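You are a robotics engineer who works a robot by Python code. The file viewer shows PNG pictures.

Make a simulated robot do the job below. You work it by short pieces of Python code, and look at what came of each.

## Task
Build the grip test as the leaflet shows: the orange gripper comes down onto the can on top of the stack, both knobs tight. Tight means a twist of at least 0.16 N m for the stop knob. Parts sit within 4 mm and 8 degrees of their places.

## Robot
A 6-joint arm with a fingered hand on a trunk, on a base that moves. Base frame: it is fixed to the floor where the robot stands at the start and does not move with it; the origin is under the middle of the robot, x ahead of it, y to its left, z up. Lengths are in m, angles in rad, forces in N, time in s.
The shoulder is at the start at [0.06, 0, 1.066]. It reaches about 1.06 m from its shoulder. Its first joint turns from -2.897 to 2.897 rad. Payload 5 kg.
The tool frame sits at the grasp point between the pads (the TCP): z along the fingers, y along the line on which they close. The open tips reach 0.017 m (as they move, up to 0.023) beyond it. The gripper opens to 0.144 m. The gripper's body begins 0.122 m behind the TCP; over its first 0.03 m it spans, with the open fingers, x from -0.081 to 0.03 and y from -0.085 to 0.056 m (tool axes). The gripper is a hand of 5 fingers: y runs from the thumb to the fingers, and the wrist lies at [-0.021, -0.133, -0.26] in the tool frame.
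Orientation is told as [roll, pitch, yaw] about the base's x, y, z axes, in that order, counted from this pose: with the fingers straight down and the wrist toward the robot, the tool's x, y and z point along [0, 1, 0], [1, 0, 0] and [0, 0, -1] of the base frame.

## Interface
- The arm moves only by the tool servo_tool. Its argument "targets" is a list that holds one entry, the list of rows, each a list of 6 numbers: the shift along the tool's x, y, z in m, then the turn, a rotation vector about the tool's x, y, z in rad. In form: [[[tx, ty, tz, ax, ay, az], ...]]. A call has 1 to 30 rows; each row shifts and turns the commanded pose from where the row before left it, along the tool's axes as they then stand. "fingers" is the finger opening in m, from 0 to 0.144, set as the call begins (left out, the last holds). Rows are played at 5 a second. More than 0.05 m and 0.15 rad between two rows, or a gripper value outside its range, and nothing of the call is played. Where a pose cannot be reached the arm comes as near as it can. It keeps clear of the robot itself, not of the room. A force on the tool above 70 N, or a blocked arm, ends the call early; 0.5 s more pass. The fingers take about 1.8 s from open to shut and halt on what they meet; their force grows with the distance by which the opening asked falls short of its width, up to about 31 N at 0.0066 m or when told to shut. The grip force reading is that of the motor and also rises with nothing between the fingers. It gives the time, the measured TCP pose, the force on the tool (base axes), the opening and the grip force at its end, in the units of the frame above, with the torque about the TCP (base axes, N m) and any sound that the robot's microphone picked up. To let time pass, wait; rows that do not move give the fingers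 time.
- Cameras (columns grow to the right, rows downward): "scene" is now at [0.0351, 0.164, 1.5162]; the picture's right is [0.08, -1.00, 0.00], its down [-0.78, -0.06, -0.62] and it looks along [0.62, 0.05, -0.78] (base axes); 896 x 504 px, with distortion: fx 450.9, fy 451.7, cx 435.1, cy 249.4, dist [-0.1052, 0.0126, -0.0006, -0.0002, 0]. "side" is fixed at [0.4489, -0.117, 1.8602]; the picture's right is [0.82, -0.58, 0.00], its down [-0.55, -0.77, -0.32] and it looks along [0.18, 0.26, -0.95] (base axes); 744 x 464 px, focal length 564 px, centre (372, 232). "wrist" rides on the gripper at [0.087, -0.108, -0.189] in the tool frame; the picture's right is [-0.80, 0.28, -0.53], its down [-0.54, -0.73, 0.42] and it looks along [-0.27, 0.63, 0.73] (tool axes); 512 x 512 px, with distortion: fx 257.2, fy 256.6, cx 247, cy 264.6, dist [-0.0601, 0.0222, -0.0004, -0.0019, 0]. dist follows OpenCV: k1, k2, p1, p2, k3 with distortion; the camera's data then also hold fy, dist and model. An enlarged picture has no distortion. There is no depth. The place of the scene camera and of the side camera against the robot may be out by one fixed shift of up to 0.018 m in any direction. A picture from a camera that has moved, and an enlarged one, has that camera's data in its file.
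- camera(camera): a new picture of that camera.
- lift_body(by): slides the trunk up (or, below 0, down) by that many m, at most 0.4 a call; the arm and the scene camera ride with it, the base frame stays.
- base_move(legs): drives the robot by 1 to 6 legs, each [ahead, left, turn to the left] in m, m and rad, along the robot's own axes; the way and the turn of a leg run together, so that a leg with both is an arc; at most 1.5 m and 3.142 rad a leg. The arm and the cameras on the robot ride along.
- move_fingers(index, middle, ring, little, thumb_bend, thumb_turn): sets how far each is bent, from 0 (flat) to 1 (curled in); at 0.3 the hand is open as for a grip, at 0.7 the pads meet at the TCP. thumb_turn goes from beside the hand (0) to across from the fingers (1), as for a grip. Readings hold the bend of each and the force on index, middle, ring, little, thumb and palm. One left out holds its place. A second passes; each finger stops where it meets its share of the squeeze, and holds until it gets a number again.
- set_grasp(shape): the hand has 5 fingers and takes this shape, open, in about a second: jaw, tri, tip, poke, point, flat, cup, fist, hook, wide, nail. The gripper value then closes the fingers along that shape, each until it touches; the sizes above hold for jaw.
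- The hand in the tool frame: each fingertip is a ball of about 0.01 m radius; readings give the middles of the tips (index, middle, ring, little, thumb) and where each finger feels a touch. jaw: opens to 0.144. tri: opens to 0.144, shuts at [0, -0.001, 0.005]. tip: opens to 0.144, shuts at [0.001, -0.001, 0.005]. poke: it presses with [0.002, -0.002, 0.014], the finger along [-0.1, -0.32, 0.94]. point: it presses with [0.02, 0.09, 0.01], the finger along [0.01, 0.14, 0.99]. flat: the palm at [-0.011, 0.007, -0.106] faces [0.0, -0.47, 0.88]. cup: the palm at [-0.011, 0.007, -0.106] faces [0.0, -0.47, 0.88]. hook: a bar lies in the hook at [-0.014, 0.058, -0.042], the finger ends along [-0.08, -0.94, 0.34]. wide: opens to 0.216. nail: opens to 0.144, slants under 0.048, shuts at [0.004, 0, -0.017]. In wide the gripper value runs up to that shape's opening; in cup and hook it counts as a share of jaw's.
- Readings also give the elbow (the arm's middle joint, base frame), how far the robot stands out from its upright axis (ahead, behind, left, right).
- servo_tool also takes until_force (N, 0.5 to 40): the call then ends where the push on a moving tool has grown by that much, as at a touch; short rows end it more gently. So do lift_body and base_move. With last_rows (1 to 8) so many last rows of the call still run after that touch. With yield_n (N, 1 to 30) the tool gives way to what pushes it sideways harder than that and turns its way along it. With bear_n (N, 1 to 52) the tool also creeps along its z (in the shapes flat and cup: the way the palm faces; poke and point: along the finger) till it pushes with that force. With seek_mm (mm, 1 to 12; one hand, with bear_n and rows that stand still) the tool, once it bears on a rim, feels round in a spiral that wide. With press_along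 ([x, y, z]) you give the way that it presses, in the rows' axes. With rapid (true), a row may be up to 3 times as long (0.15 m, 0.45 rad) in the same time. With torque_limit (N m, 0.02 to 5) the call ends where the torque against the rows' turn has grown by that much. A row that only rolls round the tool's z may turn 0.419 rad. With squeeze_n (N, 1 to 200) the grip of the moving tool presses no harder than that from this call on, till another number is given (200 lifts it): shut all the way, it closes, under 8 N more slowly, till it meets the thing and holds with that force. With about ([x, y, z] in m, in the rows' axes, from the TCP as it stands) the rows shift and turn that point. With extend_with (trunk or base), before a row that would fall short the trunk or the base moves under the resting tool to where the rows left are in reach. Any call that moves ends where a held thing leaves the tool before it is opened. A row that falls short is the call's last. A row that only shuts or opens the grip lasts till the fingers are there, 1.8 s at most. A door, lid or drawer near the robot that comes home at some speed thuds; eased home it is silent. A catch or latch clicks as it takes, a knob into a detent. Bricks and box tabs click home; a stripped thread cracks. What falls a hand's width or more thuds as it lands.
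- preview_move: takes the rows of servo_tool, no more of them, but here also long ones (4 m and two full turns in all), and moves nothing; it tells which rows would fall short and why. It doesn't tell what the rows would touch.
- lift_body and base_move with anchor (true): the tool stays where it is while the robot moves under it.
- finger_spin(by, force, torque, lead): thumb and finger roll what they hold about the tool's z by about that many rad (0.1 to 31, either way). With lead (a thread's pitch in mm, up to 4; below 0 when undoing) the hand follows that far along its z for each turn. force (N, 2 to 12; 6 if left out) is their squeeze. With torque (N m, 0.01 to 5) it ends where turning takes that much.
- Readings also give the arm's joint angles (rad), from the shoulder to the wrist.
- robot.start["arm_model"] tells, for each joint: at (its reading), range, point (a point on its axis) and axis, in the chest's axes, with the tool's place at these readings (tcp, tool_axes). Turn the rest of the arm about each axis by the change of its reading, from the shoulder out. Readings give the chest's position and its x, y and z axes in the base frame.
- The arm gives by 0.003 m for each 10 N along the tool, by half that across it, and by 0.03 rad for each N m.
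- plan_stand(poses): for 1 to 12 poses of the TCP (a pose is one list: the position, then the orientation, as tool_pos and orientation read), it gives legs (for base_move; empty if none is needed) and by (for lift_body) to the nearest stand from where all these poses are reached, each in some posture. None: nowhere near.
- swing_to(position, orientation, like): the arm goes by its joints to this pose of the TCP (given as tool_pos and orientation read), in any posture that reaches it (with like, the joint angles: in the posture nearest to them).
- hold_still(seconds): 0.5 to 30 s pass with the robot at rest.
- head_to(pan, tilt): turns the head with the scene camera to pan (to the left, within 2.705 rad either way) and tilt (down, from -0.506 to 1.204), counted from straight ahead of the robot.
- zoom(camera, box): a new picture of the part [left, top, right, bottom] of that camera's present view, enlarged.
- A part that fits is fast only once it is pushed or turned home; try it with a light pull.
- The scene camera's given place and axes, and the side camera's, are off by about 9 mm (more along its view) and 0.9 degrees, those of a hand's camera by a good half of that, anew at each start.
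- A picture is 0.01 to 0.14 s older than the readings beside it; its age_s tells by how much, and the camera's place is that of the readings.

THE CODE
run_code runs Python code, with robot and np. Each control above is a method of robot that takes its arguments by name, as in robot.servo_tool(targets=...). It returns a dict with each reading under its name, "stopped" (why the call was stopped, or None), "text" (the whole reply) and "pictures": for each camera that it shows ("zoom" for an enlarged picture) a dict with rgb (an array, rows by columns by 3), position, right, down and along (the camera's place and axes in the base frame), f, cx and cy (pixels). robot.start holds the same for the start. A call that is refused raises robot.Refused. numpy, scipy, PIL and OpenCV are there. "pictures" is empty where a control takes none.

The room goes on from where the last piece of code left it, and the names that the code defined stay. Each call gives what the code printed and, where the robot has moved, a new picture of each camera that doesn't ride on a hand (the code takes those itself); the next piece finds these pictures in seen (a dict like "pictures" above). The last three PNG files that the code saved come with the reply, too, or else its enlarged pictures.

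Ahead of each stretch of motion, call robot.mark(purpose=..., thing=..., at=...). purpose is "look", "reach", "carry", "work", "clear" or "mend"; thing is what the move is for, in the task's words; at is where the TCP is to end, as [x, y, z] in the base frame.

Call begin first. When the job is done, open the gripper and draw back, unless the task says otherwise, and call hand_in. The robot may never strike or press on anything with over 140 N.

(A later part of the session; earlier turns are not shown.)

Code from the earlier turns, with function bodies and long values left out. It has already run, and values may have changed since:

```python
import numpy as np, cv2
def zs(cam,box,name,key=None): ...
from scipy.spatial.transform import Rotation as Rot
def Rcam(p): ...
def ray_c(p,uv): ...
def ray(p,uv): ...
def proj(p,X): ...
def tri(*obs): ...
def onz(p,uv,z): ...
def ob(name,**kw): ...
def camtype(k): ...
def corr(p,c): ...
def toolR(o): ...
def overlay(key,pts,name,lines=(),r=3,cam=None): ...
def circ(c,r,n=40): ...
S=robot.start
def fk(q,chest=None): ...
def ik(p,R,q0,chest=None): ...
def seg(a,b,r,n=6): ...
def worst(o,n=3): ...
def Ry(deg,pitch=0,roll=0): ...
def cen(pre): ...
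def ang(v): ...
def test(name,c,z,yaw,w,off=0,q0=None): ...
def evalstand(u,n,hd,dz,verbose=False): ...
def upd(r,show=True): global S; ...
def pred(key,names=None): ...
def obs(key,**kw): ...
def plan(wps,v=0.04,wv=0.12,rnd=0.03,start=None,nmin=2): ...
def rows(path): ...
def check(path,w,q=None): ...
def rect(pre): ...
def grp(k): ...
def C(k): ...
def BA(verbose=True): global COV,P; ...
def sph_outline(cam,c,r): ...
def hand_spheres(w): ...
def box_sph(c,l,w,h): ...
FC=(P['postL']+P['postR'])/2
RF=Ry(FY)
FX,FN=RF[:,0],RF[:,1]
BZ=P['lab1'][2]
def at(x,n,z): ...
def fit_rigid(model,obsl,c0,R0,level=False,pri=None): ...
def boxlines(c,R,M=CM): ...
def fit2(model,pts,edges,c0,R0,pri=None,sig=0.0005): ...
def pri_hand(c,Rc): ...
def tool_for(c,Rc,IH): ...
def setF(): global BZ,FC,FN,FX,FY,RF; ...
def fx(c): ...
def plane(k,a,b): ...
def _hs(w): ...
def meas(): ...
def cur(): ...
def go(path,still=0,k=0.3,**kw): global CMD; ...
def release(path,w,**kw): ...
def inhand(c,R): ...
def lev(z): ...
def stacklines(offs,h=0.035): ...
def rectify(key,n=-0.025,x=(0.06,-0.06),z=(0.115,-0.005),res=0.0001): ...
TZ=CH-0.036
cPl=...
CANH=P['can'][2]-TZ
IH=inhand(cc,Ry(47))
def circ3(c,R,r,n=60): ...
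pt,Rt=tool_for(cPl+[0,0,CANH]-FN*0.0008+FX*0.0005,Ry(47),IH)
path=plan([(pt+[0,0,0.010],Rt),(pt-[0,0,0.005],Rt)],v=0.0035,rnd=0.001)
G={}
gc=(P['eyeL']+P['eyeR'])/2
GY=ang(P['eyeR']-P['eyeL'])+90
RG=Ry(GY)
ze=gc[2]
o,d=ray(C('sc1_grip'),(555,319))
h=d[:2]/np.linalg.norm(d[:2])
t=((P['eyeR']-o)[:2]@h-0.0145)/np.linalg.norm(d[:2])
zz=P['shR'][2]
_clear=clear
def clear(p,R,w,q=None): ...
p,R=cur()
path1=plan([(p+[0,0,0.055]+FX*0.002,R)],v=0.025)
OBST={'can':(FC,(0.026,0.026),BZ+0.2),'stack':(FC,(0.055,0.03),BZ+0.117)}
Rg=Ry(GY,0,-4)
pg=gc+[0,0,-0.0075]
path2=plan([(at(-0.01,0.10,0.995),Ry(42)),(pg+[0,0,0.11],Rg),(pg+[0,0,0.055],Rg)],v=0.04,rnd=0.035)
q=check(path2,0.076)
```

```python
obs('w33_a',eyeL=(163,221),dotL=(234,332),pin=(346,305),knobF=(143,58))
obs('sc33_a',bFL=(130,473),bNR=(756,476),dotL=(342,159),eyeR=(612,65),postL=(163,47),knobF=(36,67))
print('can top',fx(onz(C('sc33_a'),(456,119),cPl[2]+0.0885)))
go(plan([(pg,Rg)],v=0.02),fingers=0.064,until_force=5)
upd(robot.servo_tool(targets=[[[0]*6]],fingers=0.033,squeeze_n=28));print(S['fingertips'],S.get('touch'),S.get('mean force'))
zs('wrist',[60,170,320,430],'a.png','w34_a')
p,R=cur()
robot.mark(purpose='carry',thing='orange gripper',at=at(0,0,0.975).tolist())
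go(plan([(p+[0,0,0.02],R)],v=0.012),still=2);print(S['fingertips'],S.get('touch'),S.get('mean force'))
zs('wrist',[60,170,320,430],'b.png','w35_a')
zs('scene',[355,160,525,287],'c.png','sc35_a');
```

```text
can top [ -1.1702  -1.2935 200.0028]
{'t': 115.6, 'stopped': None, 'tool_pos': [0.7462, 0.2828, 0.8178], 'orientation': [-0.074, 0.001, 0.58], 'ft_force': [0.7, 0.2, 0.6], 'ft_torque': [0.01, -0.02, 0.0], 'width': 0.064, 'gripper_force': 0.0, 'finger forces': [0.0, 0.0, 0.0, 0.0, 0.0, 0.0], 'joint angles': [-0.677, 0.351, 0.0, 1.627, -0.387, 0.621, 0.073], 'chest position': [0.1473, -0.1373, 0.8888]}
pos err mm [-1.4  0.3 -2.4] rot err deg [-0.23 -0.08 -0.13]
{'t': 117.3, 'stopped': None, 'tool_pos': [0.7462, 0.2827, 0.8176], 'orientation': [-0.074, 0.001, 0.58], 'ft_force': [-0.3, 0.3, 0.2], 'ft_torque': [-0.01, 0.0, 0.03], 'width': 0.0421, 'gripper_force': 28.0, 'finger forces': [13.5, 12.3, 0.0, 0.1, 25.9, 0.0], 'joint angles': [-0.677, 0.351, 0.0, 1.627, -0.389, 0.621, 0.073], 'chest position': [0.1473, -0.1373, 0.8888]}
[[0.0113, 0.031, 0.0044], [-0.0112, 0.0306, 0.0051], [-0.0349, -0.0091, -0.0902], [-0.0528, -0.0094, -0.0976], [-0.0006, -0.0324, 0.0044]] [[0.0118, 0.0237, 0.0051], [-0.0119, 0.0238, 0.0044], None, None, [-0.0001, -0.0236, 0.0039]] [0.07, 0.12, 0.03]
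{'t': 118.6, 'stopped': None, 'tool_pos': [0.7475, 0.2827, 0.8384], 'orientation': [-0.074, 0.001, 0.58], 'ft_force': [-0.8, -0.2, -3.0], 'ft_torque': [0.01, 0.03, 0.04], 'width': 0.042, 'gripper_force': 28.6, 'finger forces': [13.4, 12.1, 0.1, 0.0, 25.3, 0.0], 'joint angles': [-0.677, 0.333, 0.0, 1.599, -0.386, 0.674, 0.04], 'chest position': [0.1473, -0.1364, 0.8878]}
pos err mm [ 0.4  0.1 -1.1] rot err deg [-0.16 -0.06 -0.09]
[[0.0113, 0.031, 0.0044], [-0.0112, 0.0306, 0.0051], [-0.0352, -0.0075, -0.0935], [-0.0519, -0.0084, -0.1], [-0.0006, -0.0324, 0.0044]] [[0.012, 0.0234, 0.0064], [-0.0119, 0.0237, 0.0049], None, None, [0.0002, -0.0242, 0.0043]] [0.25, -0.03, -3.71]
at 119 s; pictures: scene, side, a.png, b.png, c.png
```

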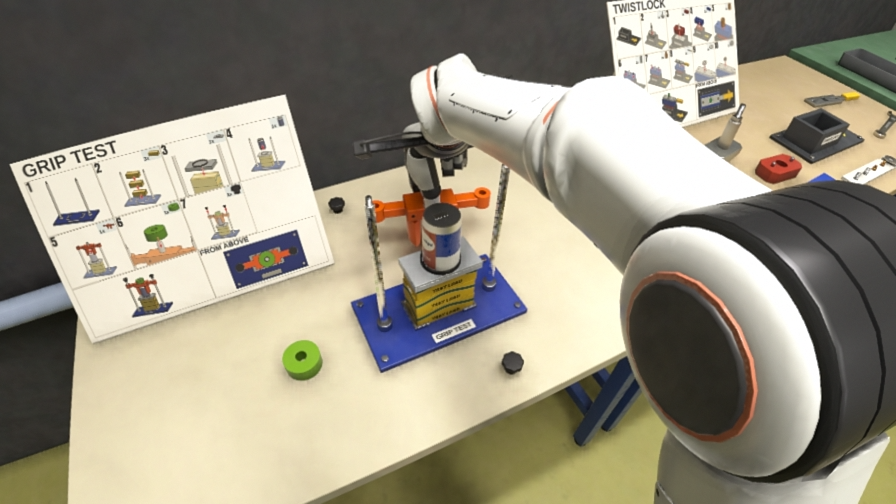

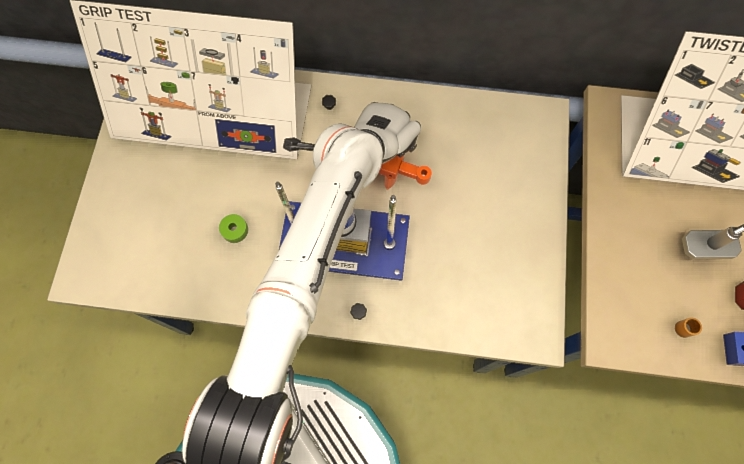

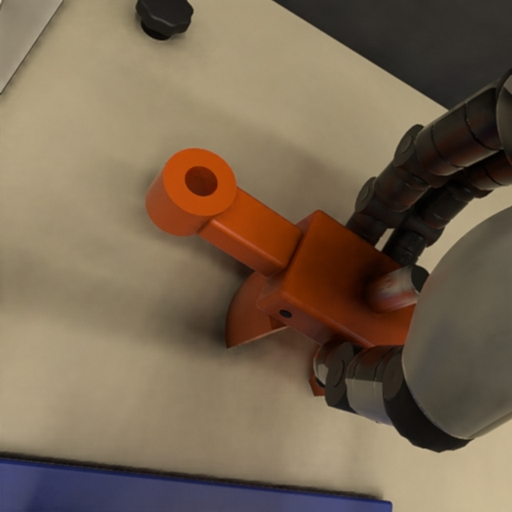

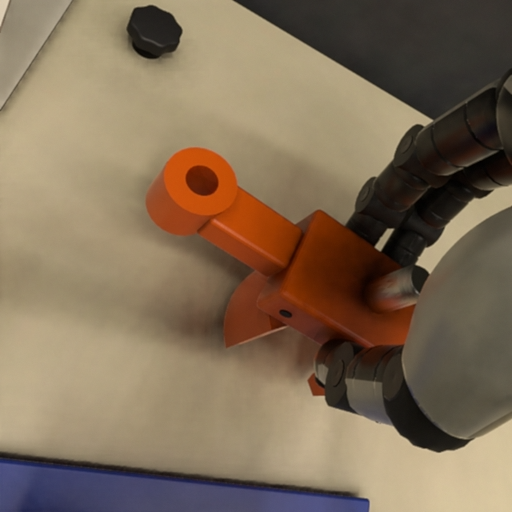

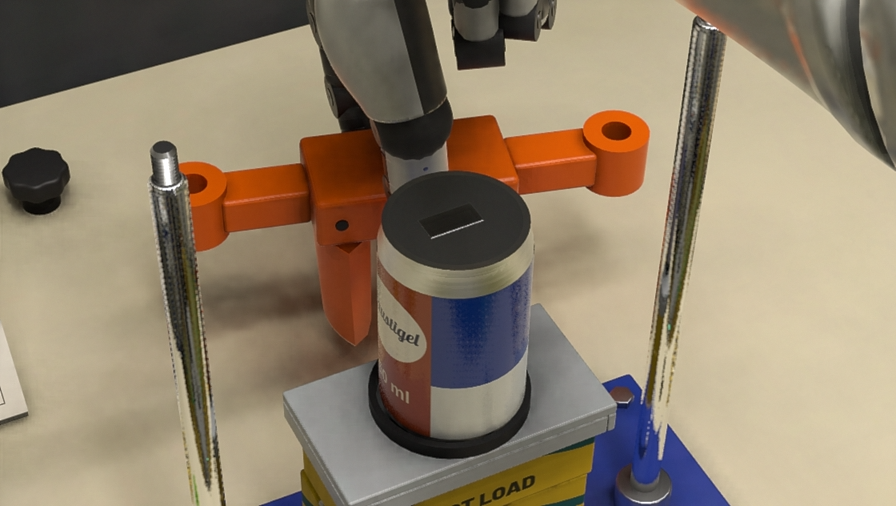

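```python
GM={'eyeL':(0.0948,0,0),'eyeR':(-0.0948,0,0),'dotL':(0.034,-0.0238,0.0133),'dotR':(-0.034,-0.0238,0.0133),'jL':(0.0297,-0.0266,0.0865),'jR':(-0.0297,-0.0266,0.0865),'pin':(0,0,-0.0314)}
p,R=cur()
c,Rc=fit2(GM,[('eyeL','w35_a',(202,179)),('dotL','w35_a',(285,314)),('jL','w35_a',(224,347)),('eyeR','sc35_a',(616,130)),('dotL','sc35_a',(342,225)),('jL','sc35_a',(356,348)),('eyeL','sc35_a',(192,183))],[],gc+[0,0,0.02],RG)
IH=inhand(c,Rc);print(np.degrees(Rot.from_matrix(RG.T@Rc).as_rotvec()))
loc=[np.r_[x,0,z,0.0146] for x in (-0.095,-0.07,0.07,0.095) for z in (0.0115,)]+[np.r_[x,y,z,0.003] for x in (-0.042,-0.03,0.03,0.042) for y in (-0.027,0,0.027) for z in (0.025,0.055,0.084)]
HELD=[np.r_[IH[0]+IH[1]@v[:3],v[3]] for v in loc]
ZT=FC[2]
pt,Rt=tool_for(at(0,0,ZT+0.026+0.007),RF,IH)
path=plan([(np.r_[p[:2],0.98],R),(at(-0.035,0.11,1.05),Ry(39,0,-4)),(at(0,0.02,1.056),Rt),(pt+[0,0,0.004],Rt),(pt,Rt)],v=0.028,rnd=0.035)
check(path,0.045);print([worst(clear(a,b,0.045),1)[0] for a,b in path])
go(path);print(S['fingertips'],S.get('touch'))
zs('wrist',[60,170,320,430],'a.png','w36_a')
zs('scene',[340,110,540,260],'b.png','sc36_a')
p,R=cur();c,Rc=p+R@IH[0],R@IH[1]
for k in ('w36_a','sc36_a'): print({n:proj(C(k),c+Rc@GM[n])[0].round() for n in GM});pred(k,['postL','postR','shL','shR','bFL','bNL'])
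```

```text
fit rms 0.93 sd mm [0.7 0.3 0.7] deg [0.3 0.4 0.4]
in hand mm [-1.1 -0.6 -9.4] deg [ 0.15  4.61 -0.26]
[ 0.187   0.4875 -0.1948]
rows 15 clear [('held-postL', 1), ('held-postR', 1), ('held-can', 9), ('wrist-postR', 32)] ikerr 0.0 minbend 0.67 maxdq 0.08 qend [-0.68 -0.15  0.    1.67 -0.28  1.13 -0.48]
[('wrist-postR', 32), ('wrist-postR', 36), ('wrist-postR', 46), ('thumb-can', 56), ('thumb-can', 62), ('thumb-can', 75), ('thumb-can', 80), ('thumb-can', 78), ('held-can', 75), ('held-can', 60), ('held-can', 42), ('held-can', 25), ('held-can', 23), ('held-postR', 15), ('held-postR', 5), ('held-postL', 1)]
{'t': 122.1, 'stopped': None, 'tool_pos': [0.6066, 0.2104, 1.0419], 'orientation': [-0.075, -0.003, 0.817], 'ft_force': [-0.5, 0.0, -4.4], 'ft_torque': [-0.01, 0.03, 0.01], 'width': 0.042, 'gripper_force': 27.9, 'finger forces': [13.4, 12.0, 0.0, 0.1, 25.5, 0.0], 'joint angles': [-0.675, -0.147, 0.0, 1.67, -0.276, 1.133, -0.483], 'chest position': [0.1468, -0.1367, 0.8878]}
pos err mm [0.6 1.2 1.5] rot err deg [ 0.22  0.22 -0.17]
[[0.0113, 0.031, 0.0044], [-0.0112, 0.0306, 0.0051], [-0.0352, -0.0075, -0.0935], [-0.0519, -0.0084, -0.1], [-0.0006, -0.0324, 0.0044]] [[0.0126, 0.0246, 0.0059], [-0.0119, 0.024, 0.0045], None, None, [0.0004, -0.0243, 0.0041]]
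{'eyeL': array([197., 180.]), 'eyeR': array([508., 385.]), 'dotL': array([281., 312.]), 'dotR': array([397., 381.]), 'jL': array([222., 349.]), 'jR': array([309., 396.]), 'pin': array([418., 279.])}
w36_a {'postL': (172, 211), 'postR': (462, 392), 'shL': (163, 220), 'shR': (446, 394), 'bFL': (92, 253)}
{'eyeL': array([198., 217.]), 'eyeR': array([682.,  87.]), 'dotL': array([394., 241.]), 'dotR': array([568., 192.]), 'jL': array([409., 398.]), 'jR': array([548., 354.]), 'pin': array([455.,  69.])}
sc36_a {'postL': (209, 296), 'postR': (672, 163), 'shL': (213, 323), 'shR': (668, 190)}
at 122 s; pictures: scene, side, a.png, b.png
```

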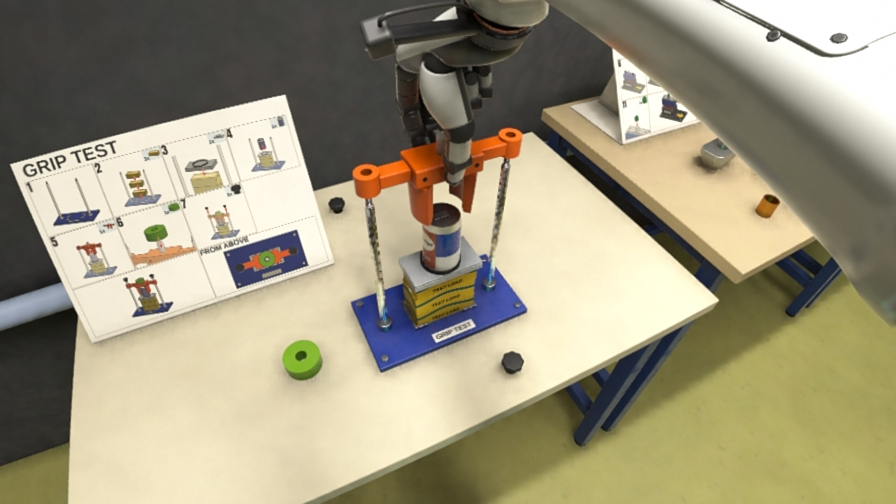

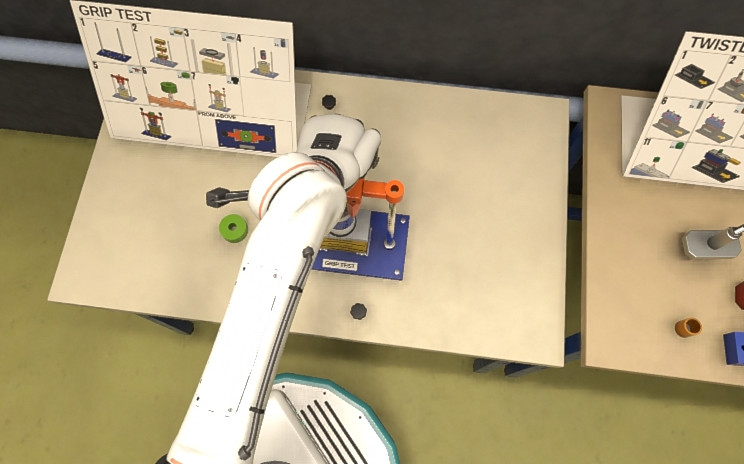

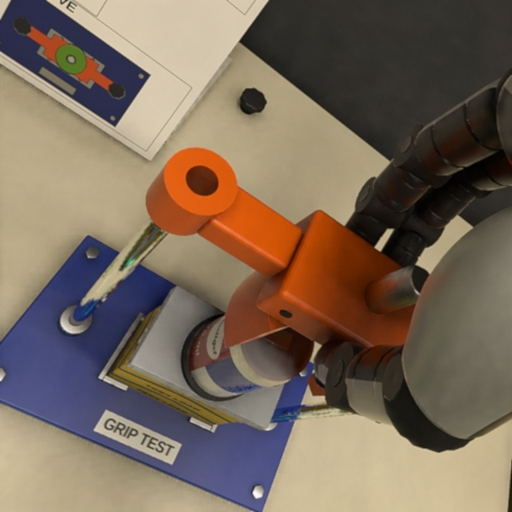

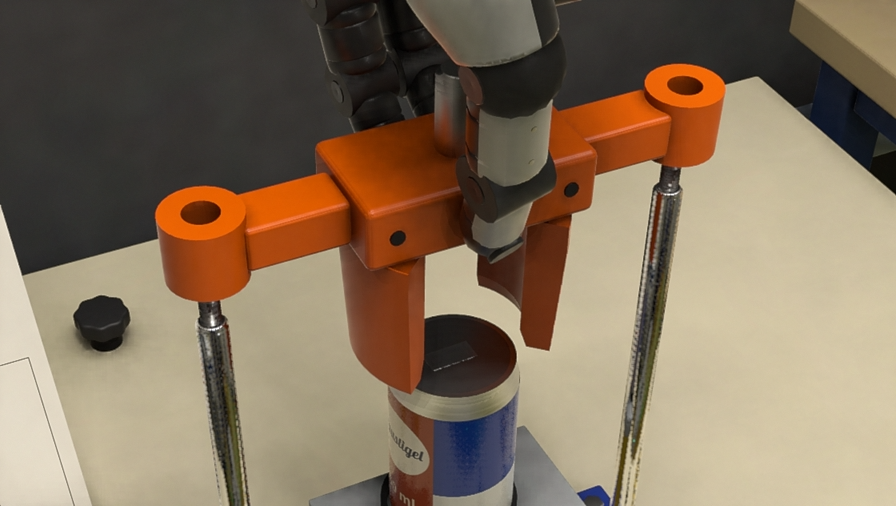

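```python
zs('side',[350,165,425,225],'a.png','sd_eye');pred('sd_eye',['postR','shR','bFR']);print({n:proj(C('sd_eye'),c+Rc@GM[n])[0].round() for n in GM})
zs('wrist',[50,225,210,385],'b.png','w36_b');pred('w36_b',['bFL','bNL','lab1','fNL','fFL','shL'])
zs('scene',[335,155,410,225],'c.png','sc36_b');pred('sc36_b',['knobF','shL','postL']);pred('w36_a');pred('sc36_a',['knobF'])
```

```text
sd_eye {'postR': (416, 246), 'shR': (414, 269), 'bFR': (493, 425)}
{'eyeL': array([-505.,   75.]), 'eyeR': array([421., 183.]), 'dotL': array([-222.,  242.]), 'dotR': array([108., 281.]), 'jL': array([-169.,  381.]), 'jR': array([ 99., 413.]), 'pin': array([-55.,  64.])}
w36_b {'bFL': (178, 236), 'bNL': (22, 434), 'lab1': (200, 491), 'fNL': (187, 438), 'fFL': (255, 333), 'shL': (294, 183)}
sc36_b {'knobF': (190, 339), 'shL': (429, 365), 'postL': (421, 305)}
w36_a {'bFL': (92, 253), 'bFR': (303, 371), 'bNR': (257, 492), 'cL1': (82, 130), 'cL2': (67, 175), 'cM1': (363, 508), 'cM4': (319, 506), 'cR1': (477, 489), 'dotL': (279, 241), 'dotR': (325, 288), 'eyeL': (256, 177), 'eyeR': (383, 309), 'fFL': (139, 313), 'fFR': (242, 368), 'fNL': (98, 378), 'fNR': (213, 432), 'knobF': (255, 98), 'lab1': (106, 410), 'lab2': (181, 444), 'lab3': (172, 465), 'lab4': (93, 430), 'leafBR': (148, 159), 'pin': (338, 236), 'pl1': (436, 333), 'pl2': (450, 379), 'pl3': (387, 404), 'pl4': (373, 352), 'postL': (172, 211), 'postR': (462, 392), 'shL': (163, 220), 'shR': (446, 394), 'cN1': (372, 421), 'cN4': (332, 415), 's3a': (136, 362), 's3b': (174, 298), 's3c': (285, 358), 's3d': (260, 422)}
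sc36_a {'knobF': (102, 311)}
at 122 s; pictures: a.png, b.png, c.png
```

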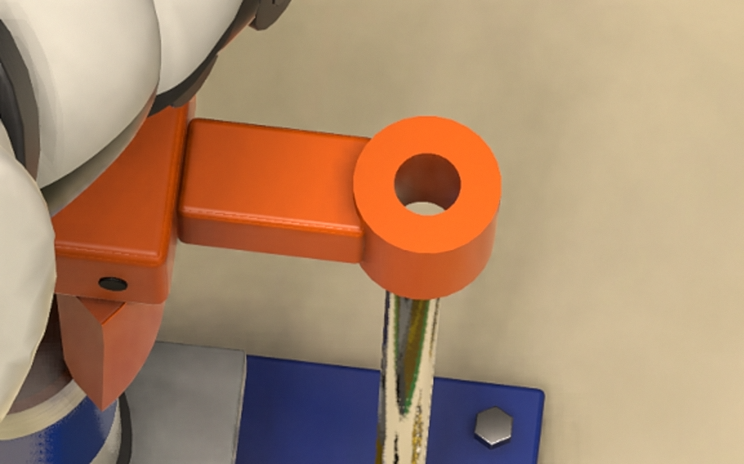

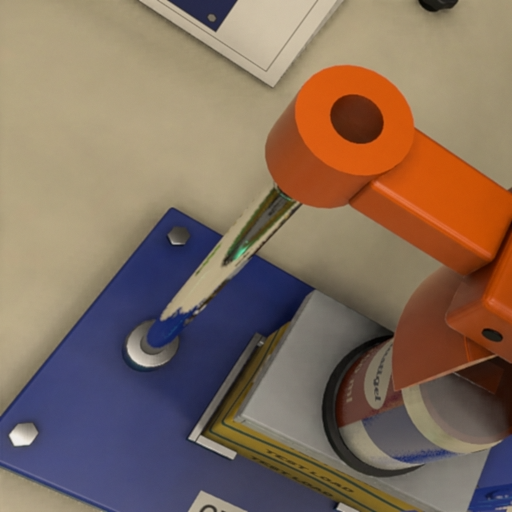

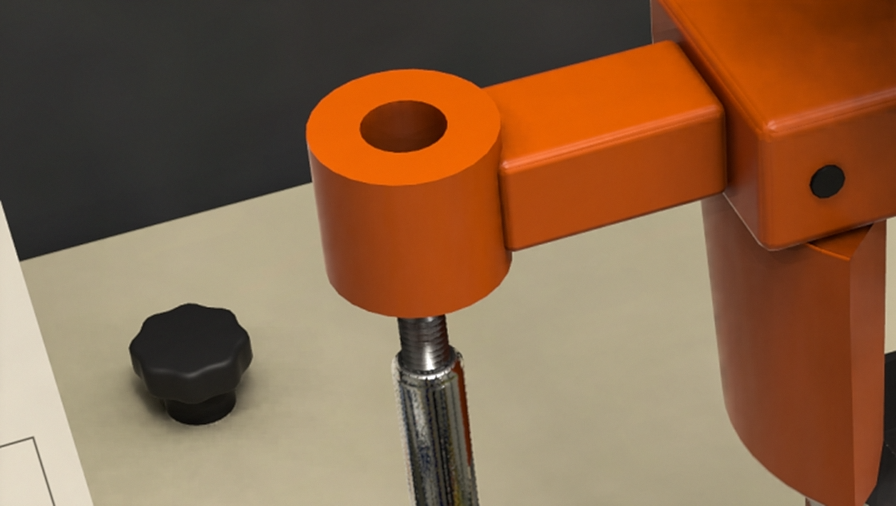

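```python
obs('w36_b',bFL=(178,235),bNL=(23,433),lab1=(201,490),fNL=(188,438),fFL=(256,333))
obs('w36_a',bNR=(258,492),knobF=(253,99))
obs('sc36_b',knobF=(190,338),shL=(426,359));obs('sc36_a',shR=(666,187))
BA(['postL','postR','shL','shR']);setF()
c,Rc=fit2(GM,[('eyeL','w36_b',(355,119)),('dotL','w36_b',(492,335)),('jL','w36_b',(392,392)),('eyeR','sd_eye',(427,184)),('dotR','sd_eye',(113,284)),('jR','sd_eye',(103,412)),
 ('eyeL','sc36_b',(403,126)),('dotL','sc36_b',(827,181)),('eyeR','sc36_a',(685,86)),('dotR','sc36_a',(571,190))],[],c,Rc)
IH=inhand(c,Rc);print(fx(c),np.degrees(Rot.from_matrix(RF.T@Rc).as_rotvec()))
for s_ in (1,-1): print(fx(c+Rc@[0.0948*s_,0,0.026]),fx(P['postL' if s_>0 else 'postR']))
print('eyeL tri',fx(tri((C('w36_b'),(355,119)),(C('sc36_b'),(403,126)))[0]),'eyeR tri',fx(tri((C('sd_eye'),(427,184)),(C('sc36_a'),(685,86)))[0]))
```

```text
cost 104.27709354990083 n 313
{'scene': array([ 0.0065, -0.0035, -0.0017, -0.006 ,  0.0058, -0.0006]), 'side': array([ 0.0032, -0.0044, -0.0015, -0.0002, -0.0046,  0.0037]), 'wrist': array([ 0.0013, -0.0035, -0.0063,  0.0098,  0.0009,  0.0018])}
wrist sd [0.0007 0.0007 0.0009 0.0015 0.0014 0.0015]
big [('cR4', 'sd_right', np.float64(2.8)), ('cM4', 'w0_right', np.float64(3.0)), ('cM3', 'sc1_right', np.float64(2.6)), ('cR4', 'sc4_cM', np.float64(3.1))]
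postL [0.5364 0.273  1.017 ] [0.0006 0.0006 0.0012]
postR [0.6754 0.1444 1.0169] [0.0006 0.0005 0.0012]
shL [0.5363 0.2729 1.0043] [0.0006 0.0006 0.0012]
shR [0.6755 0.1444 1.0042] [0.0007 0.0005 0.0012]
FC [0.6059 0.2087 1.0169] 47.244409654638574 0.75402092450001
fit rms 0.51 sd mm [0.4 0.3 0.5] deg [0.3 0.3 0.2]
in hand mm [-2.5 -0.9 -9.6] deg [-0.26  5.09 -0.4 ]
[ -1.3581  -0.0855 296.5921] [-0.405   0.5708 -0.0969]
[ 93.6962  -0.0657 271.5379] [ 94.6796  -0.     262.9371]
[-95.8941   0.2618 269.6502] [-94.6796   0.     262.8403]
eyeL tri [ 93.5829   0.3514 297.027 ] eyeR tri [-96.1197   0.2543 295.4445]
at 122 s; pictures: none, as the robot has not moved
```

```python
robot.mark(purpose='carry',thing='orange gripper',at=at(0,0,BZ+0.216).tolist())
pt,Rt=tool_for(at(0,0,BZ+0.2255),RF,IH)
path=plan([(pt+[0,0,0.066],Rt),(pt+[0,0,0.038],Rt)],v=0.004,rnd=0.001)
go(path,until_force=5);print('above seat mm',(S['tool_pos'][2]-pt[2])*1000)
zs('side',[350,165,425,225],'a.png','sd_eye2')
zs('wrist',[50,225,210,385],'b.png','w37_b')
zs('scene',[340,125,540,275],'c.png','sc37_a');
```

```text
{'t': 125.2, 'stopped': None, 'tool_pos': [0.6061, 0.2084, 1.0067], 'orientation': [-0.091, 0.002, 0.818], 'ft_force': [-1.2, 1.5, -3.1], 'ft_torque': [0.01, 0.01, 0.07], 'width': 0.0415, 'gripper_force': 27.9, 'finger forces': [12.9, 12.8, 0.0, 0.0, 24.7, 0.1], 'joint angles': [-0.686, -0.157, 0.0, 1.761, -0.267, 1.037, -0.445], 'chest position': [0.1464, -0.1372, 0.8896]}
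pos err mm [ 0.8 -2.  -1.1] rot err deg [ 0.   -0.18  0.03]
above seat mm 36.93935365168066
at 125 s; pictures: scene, side, a.png, b.png, c.png
```

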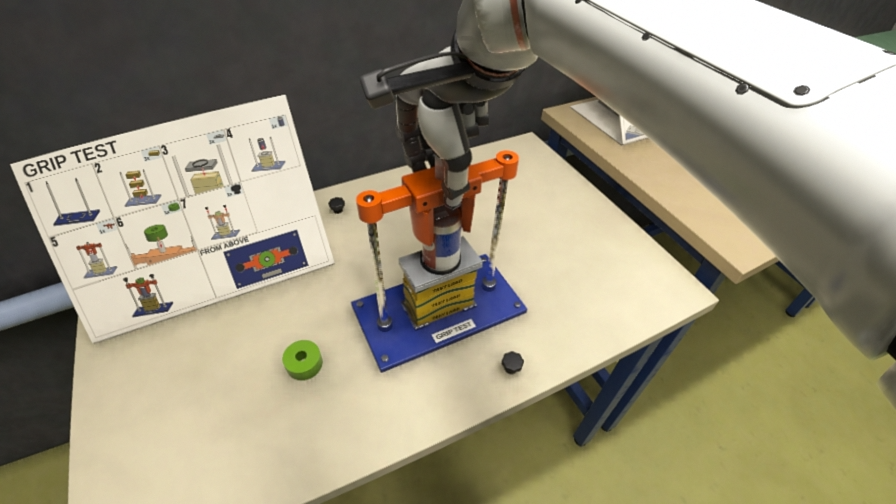

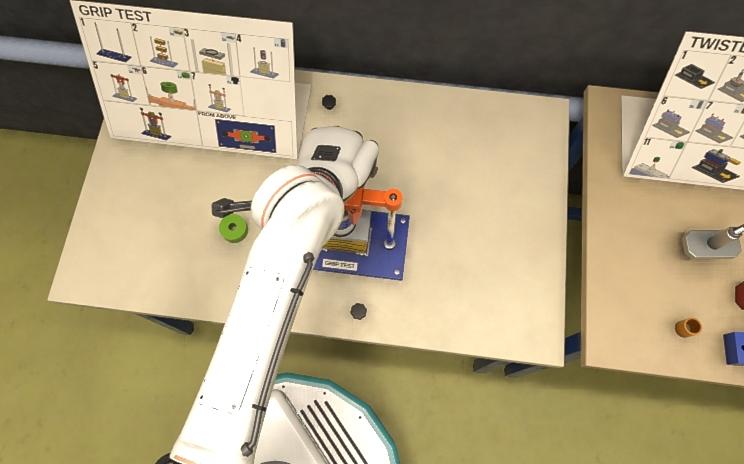

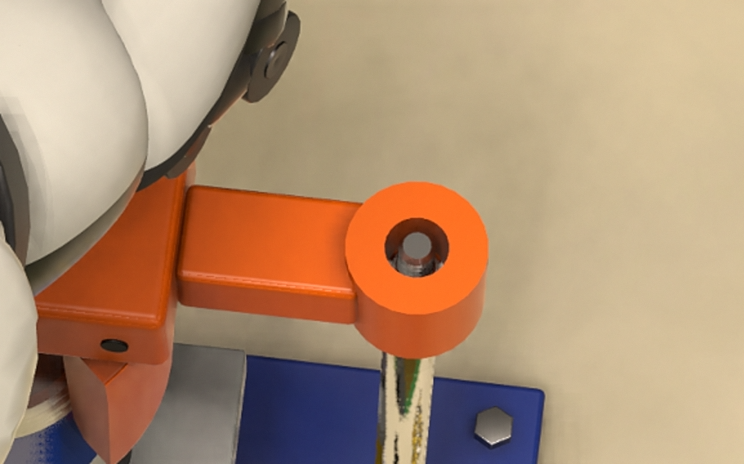

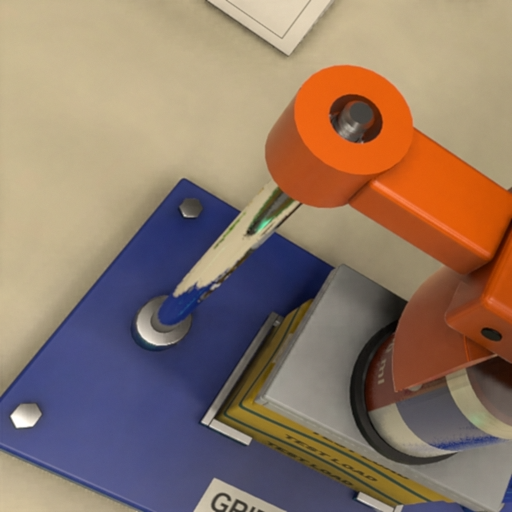

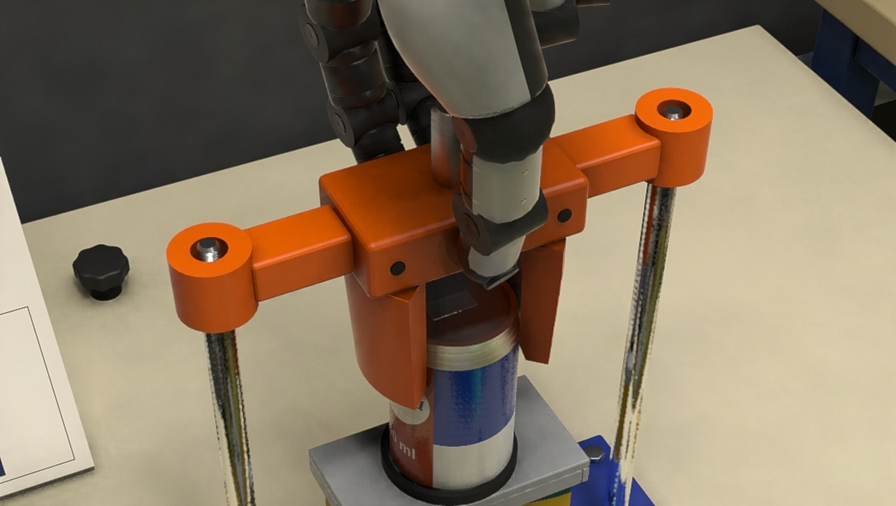

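```python
p,R=cur()
path=plan([(np.r_[(p[:2]+pt[:2])/2,pt[2]-0.007],R)],v=0.005)
go(path,until_force=7,still=0);print('above seat mm',(S['tool_pos'][2]-pt[2])*1000)
zs('wrist',[50,225,210,385],'b.png','w38_b')
zs('scene',[340,135,540,285],'c.png','sc38_a');
```

```text
{'t': 128.0, 'stopped': "stopped in row 12: the force on the tool changed by as much as was asked; the commanded pose now lies on the row's line, as far along as the tool got", 'tool_pos': [0.6048, 0.2091, 0.9725], 'orientation': [-0.088, 0.001, 0.815], 'ft_force': [-0.1, -0.5, -1.4], 'ft_torque': [0.04, 0.02, 0.02], 'width': 0.0413, 'gripper_force': 27.5, 'finger forces': [13.0, 12.9, 0.0, 0.0, 25.9, 0.1], 'joint angles': [-0.686, -0.157, 0.0, 1.848, -0.236, 0.934, -0.414], 'chest position': [0.1464, -0.1374, 0.8895]}
pos err mm [-0.6 -1.   9.7] rot err deg [ 0.16 -0.04 -0.15]
above seat mm 2.739353651680765
at 128 s; pictures: scene, side, b.png, c.png
```

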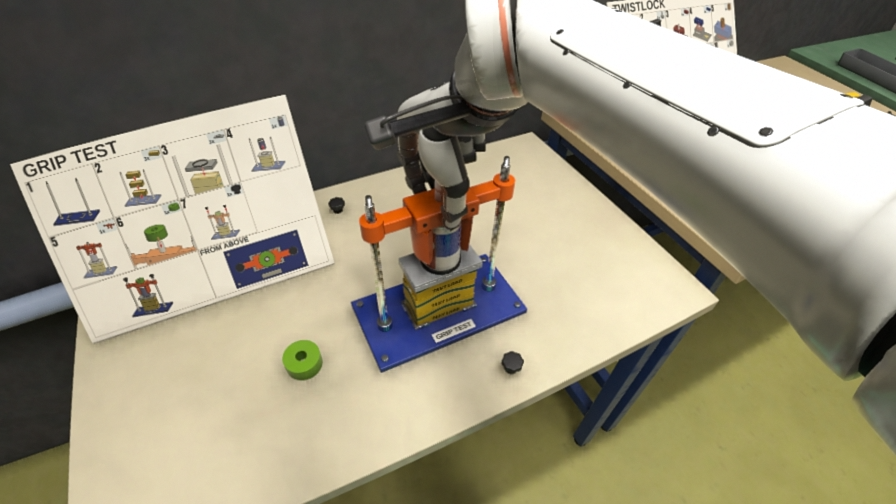

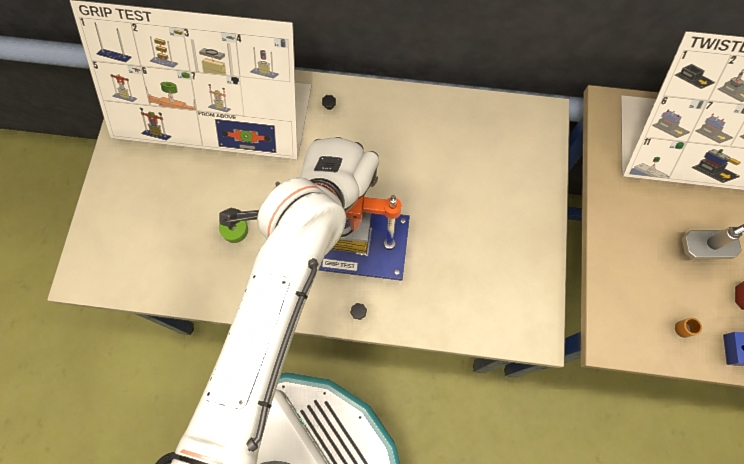

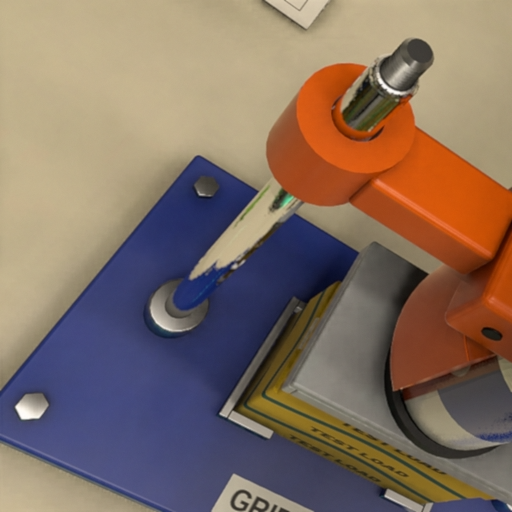

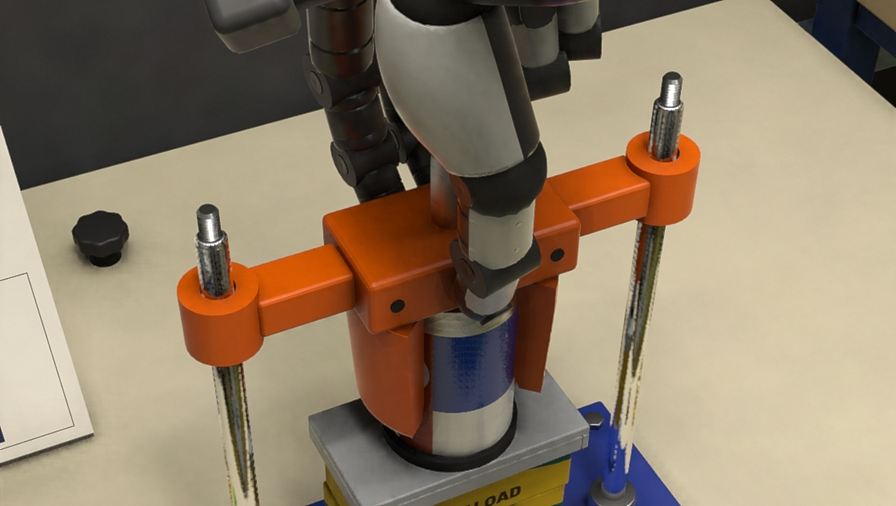

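```python
HELD=[]
p,R=cur()
path1=plan([(p+[0,0,0.075],R)],v=0.03)
robot.mark(purpose='clear',thing='orange gripper',at=path1[-1][0].tolist())
release(path1,0.078)
OBST={'can':(FC,(0.045,0.026),BZ+0.23),'pin':(FC,(0.008,0.008),BZ+0.26),'arm':(FC,(0.11,0.015),BZ+0.23),'stack':(FC,(0.055,0.03),BZ+0.117)}
Rg=Ry(70);pg=P['green']-[0,0,0.0045];print(fx(pg),pg[2]-TZ)
path2=plan([(at(0.11,-0.005,1.068),Ry(55)),(at(0.235,-0.005,1.02),Rg),(pg+[0,0,0.12],Rg),(pg+[0,0,0.04],Rg)],v=0.044,rnd=0.045)
q=check(path2,0.078);print([worst(clear(a,b,0.078),1)[0] for a,b in path2]);check(plan([(pg,Rg)],start=path2[-1]),0.078,q);
```

```text
{'t': 130.8, 'stopped': None, 'tool_pos': [0.6058, 0.2083, 1.0461], 'orientation': [-0.091, 0.001, 0.817], 'ft_force': [-0.2, -0.2, -0.4], 'ft_torque': [0.02, 0.02, 0.0], 'width': 0.0776, 'gripper_force': 0.0, 'finger forces': [0.0, 0.0, 0.1, 0.1, 0.0, 0.0], 'joint angles': [-0.686, -0.145, 0.0, 1.656, -0.305, 1.15, -0.478], 'chest position': [0.1463, -0.1374, 0.8896]}
pos err mm [ 1.  -0.8 -1.4] rot err deg [-0.12 -0.13  0.11]
[230.5665  -5.1193   6.9422] 0.02112267623727082
rows 13 clear [('palm-arm', 27), ('fing-pin', 37), ('thumb-pin', 38), ('palm-postL', 40)] ikerr 0.0 minbend 0.45 maxdq 0.12 qend [-1.07  0.03  0.    2.1   0.13  0.45 -0.47]
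[('fing-pin', 37), ('fing-pin', 38), ('fing-pin', 46), ('fing-postL', 41), ('fing-postL', 47), ('thumb-postL', 65), ('fing-postL', 77), ('fing-postL', 78), ('fing-postL', 67), ('fing-arm', 55), ('palm-postL', 42), ('palm-arm', 28), ('palm-arm', 27), ('palm-arm', 27)]
rows 4 clear [('palm-arm', 27), ('palm-postL', 40), ('wrist-arm', 47), ('fing-arm', 54)] ikerr 0.0 minbend 0.34 maxdq 0.04 qend [-1.07  0.08  0.    2.14  0.24  0.34 -0.52]
at 131 s; pictures: scene, side
```

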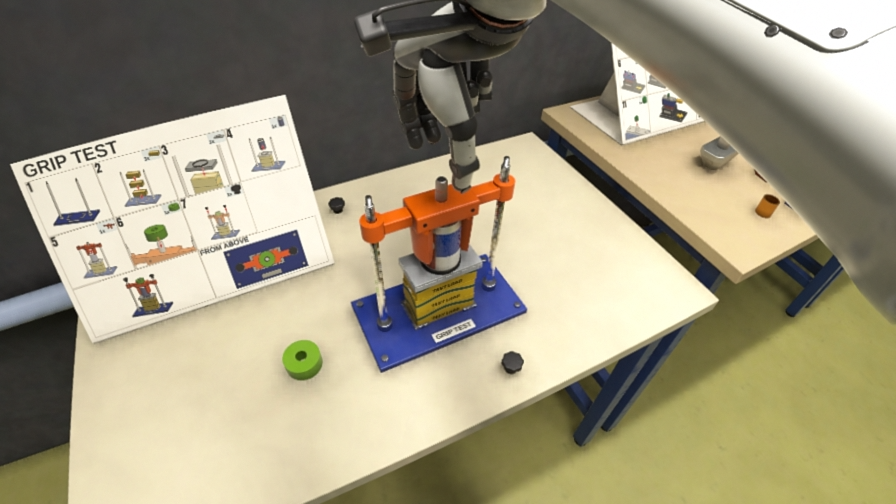

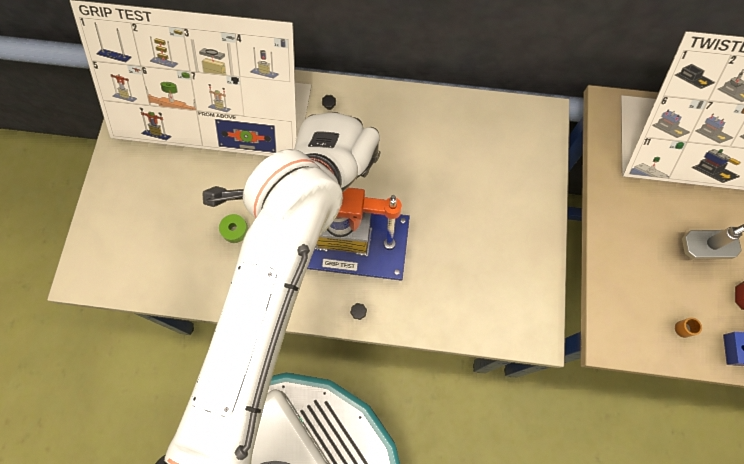

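```python
zs('wrist',[90,230,290,430],'a.png','w39_a');pred('w39_a',['postL','bFL','bNR','lab1'])
zs('scene',[350,145,530,280],'b.png','sc39_a');pred('sc39_a',['postL','postR','shL','shR','bFR'])
print(proj(C('w39_a'),at(0,0,BZ+0.228+0.0314)),proj(C('sc39_a'),at(0,0,BZ+0.228+0.0314)))
robot.mark(purpose='reach',thing='green weight',at=pg.tolist())
go(path2)
zs('wrist',[110,220,320,430],'c.png','w40_a');pred('w40_a')
```

```text
w39_a {'postL': (147, 119), 'bFL': (39, 169), 'bNR': (251, 478), 'lab1': (56, 372)}
sc39_a {'postL': (181, 196), 'postR': (698, 47), 'shL': (185, 227), 'shR': (694, 78), 'bFR': (610, 428)}
[[349.2453 252.2899]] [[452.5395 126.3205]]
{'t': 133.9, 'stopped': None, 'tool_pos': [0.4317, 0.3617, 0.7978], 'orientation': [-0.005, 0.006, 1.222], 'ft_force': [0.7, 1.3, -0.1], 'ft_torque': [-0.01, 0.02, 0.01], 'width': 0.0779, 'gripper_force': 0.1, 'finger forces': [0.0, 0.1, 0.0, 0.0, 0.0, 0.0], 'joint angles': [-1.073, 0.023, 0.0, 2.098, 0.117, 0.456, -0.454], 'chest position': [0.1462, -0.137, 0.8896]}
pos err mm [-1.4  0.3 -3.2] rot err deg [-0.42 -0.15  0.02]
w40_a {'bFL': (497, 371), 'cL1': (502, 159), 'cL2': (489, 228), 'cL3': (343, 124), 'cL4': (371, 58), 'green': (291, 268)}
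at 134 s; pictures: scene, side, a.png, b.png, c.png
```

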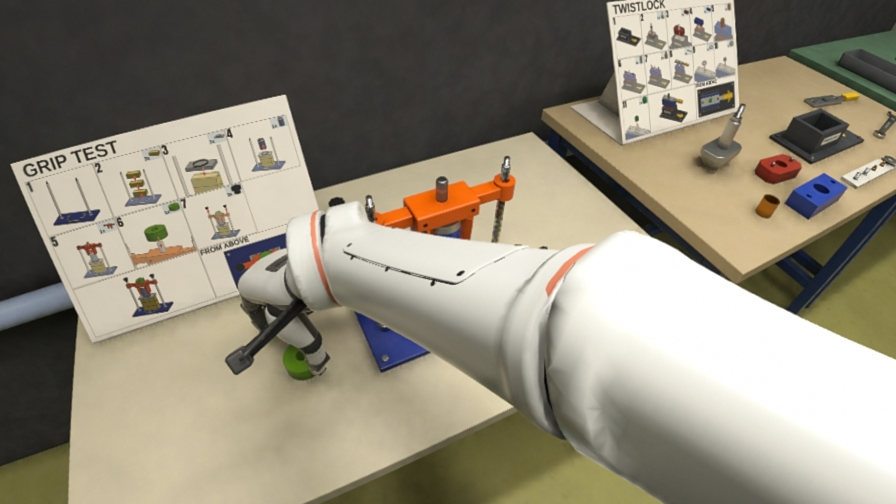

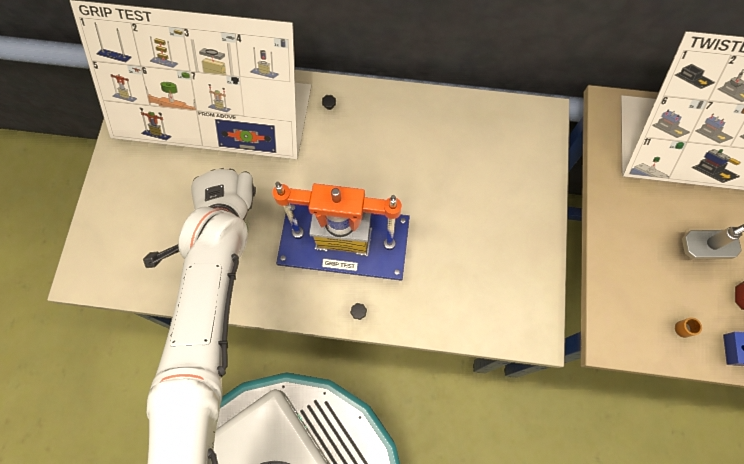

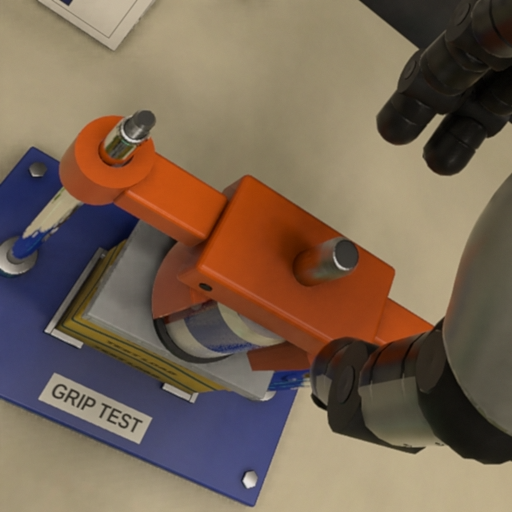

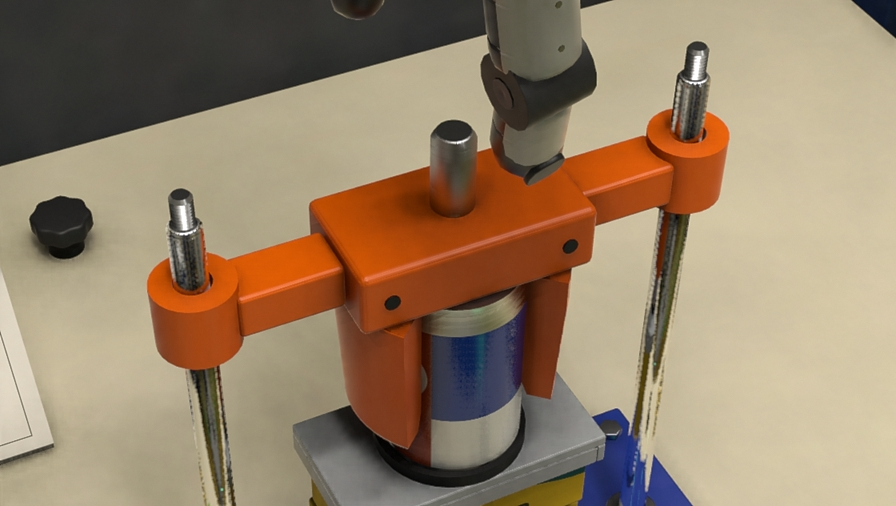

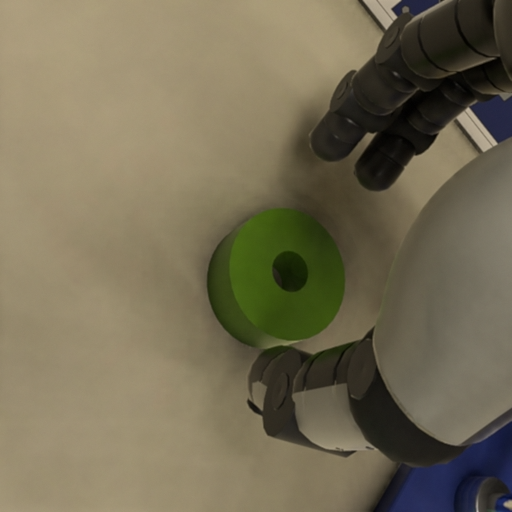

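```python
zs('side',[265,170,415,265],'c.png','sd_g5');pred('sd_g5',['postL','postR']);print(proj(C('sd_g5'),at(0,0,BZ+0.228+0.0314)))
obs('w39_a',postL=(145,119),bFL=(38,169),bNR=(250,479),lab1=(55,372),pin2=(346,253),dotL2=(205,287))
obs('sc39_a',postL=(180,194),postR=(697,46),bFR=(609,428),pin2=(453,130),dotL2=(392,302))
obs('w40_a',green=(290,271))
BA(['green','pin2']);setF();print(fx(P['pin2']),fx(P['dotL2']))
cw=onz(C('w40_a'),(290,271),P['green'][2]);print(cw-P['green'],'dia',np.linalg.norm(onz(C('w40_a'),(278,208),cw[2])-onz(C('w40_a'),(297,340),cw[2])),'hole',np.linalg.norm(onz(C('w40_a'),(287,251),cw[2])-onz(C('w40_a'),(293,291),cw[2])))
pg=np.r_[P['green'][:2],TZ+0.022]
go(plan([(pg,Rg)],v=0.018),fingers=0.072,until_force=4)
upd(robot.servo_tool(targets=[[[0]*6]],fingers=0.038,squeeze_n=26));print(S['fingertips'],S.get('touch'),S.get('mean force'))
zs('wrist',[110,220,320,430],'a.png','w41_a')
p,R=cur()
robot.mark(purpose='carry',thing='green weight',at=at(0,0,BZ+0.25).tolist())
go(plan([(p+[0,0,0.02],R)],v=0.012),still=2);print(S['fingertips'],S.get('touch'),S.get('mean force'))
zs('wrist',[110,220,320,430],'b.png','w42_a')
```

```text
sd_g5 {'postL': (68, 66), 'postR': (632, 131)}
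[[349.0725 102.229 ]]
cost 105.7569173806419 n 325
{'scene': array([ 0.0066, -0.0032, -0.0016, -0.0058,  0.0058, -0.0011]), 'side': array([ 0.0031, -0.0044, -0.0013, -0.0003, -0.0045,  0.0032]), 'wrist': array([ 0.0013, -0.0034, -0.0062,  0.0101,  0.0009,  0.0013])}
wrist sd [0.0007 0.0007 0.0008 0.0014 0.0013 0.0014]
big [('cR4', 'sd_right', np.float64(2.8)), ('cM4', 'w0_right', np.float64(3.0)), ('cM3', 'sc1_right', np.float64(2.6)), ('cR4', 'sc4_cM', np.float64(3.1))]
green [0.433  0.3611 0.7653] [0.0008 0.0008 0.0018]
pin2 [0.6068 0.2086 1.0106] [0.0018 0.0007 0.0021]
FC [0.6058 0.2086 1.0168] 47.279172557580175 0.7539225963582314
[ -0.7341   0.6149 256.7252] [ 33.6523 -24.6363 213.5936]
[-0.0001 -0.0004  0.    ] dia 0.05565831952023306 hole 0.0169585058346019
{'t': 135.9, 'stopped': None, 'tool_pos': [0.4339, 0.3594, 0.76], 'orientation': [-0.001, 0.001, 1.226], 'ft_force': [-0.3, -0.2, -0.6], 'ft_torque': [-0.01, 0.0, 0.0], 'width': 0.0707, 'gripper_force': 0.1, 'finger forces': [0.0, 0.1, 0.0, 0.0, 0.0, 0.0], 'joint angles': [-1.065, 0.075, 0.0, 2.145, 0.253, 0.342, -0.539], 'chest position': [0.1462, -0.137, 0.8896]}
pos err mm [ 0.9 -1.7 -1.8] rot err deg [-0.07 -0.03  0.24]
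{'t': 137.3, 'stopped': None, 'tool_pos': [0.4327, 0.3606, 0.7612], 'orientation': [0.001, 0.0, 1.225], 'ft_force': [-0.2, 0.9, 0.1], 'ft_torque': [0.0, 0.0, -0.03], 'width': 0.0484, 'gripper_force': 25.8, 'finger forces': [10.8, 12.0, 0.1, 0.0, 22.0, 0.0], 'joint angles': [-1.066, 0.075, 0.0, 2.147, 0.251, 0.34, -0.534], 'chest position': [0.1462, -0.1369, 0.8896]}
[[0.0118, 0.0335, 0.005], [-0.0123, 0.0342, 0.0056], [-0.0353, -0.0091, -0.0879], [-0.0508, -0.0097, -0.0957], [0.0005, -0.0343, 0.0045]] [[0.0093, 0.0261, 0.0056], [-0.0104, 0.0271, 0.0054], None, None, [0.0005, -0.0264, 0.0041]] [-0.01, -0.26, -0.05]
{'t': 138.7, 'stopped': None, 'tool_pos': [0.4335, 0.3615, 0.7805], 'orientation': [0.003, -0.001, 1.225], 'ft_force': [-0.7, -0.1, -4.6], 'ft_torque': [0.04, 0.04, -0.02], 'width': 0.0476, 'gripper_force': 25.7, 'finger forces': [10.6, 11.8, 0.1, 0.0, 21.8, 0.0], 'joint angles': [-1.066, 0.045, 0.0, 2.122, 0.188, 0.398, -0.499], 'chest position': [0.1462, -0.1369, 0.8896]}
pos err mm [ 0.2  0.9 -0.8] rot err deg [0.13 0.15 0.11]
[[0.0118, 0.0335, 0.005], [-0.0123, 0.0342, 0.0056], [-0.0339, -0.0069, -0.092], [-0.0518, -0.0082, -0.0999], [0.0005, -0.0343, 0.0045]] [[0.0087, 0.026, 0.0049], [-0.0108, 0.0263, 0.0056], None, None, [-0.0004, -0.0262, 0.0041]] [0.04, -0.06, -3.95]
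at 139 s; pictures: scene, side, c.png, a.png, b.png
```

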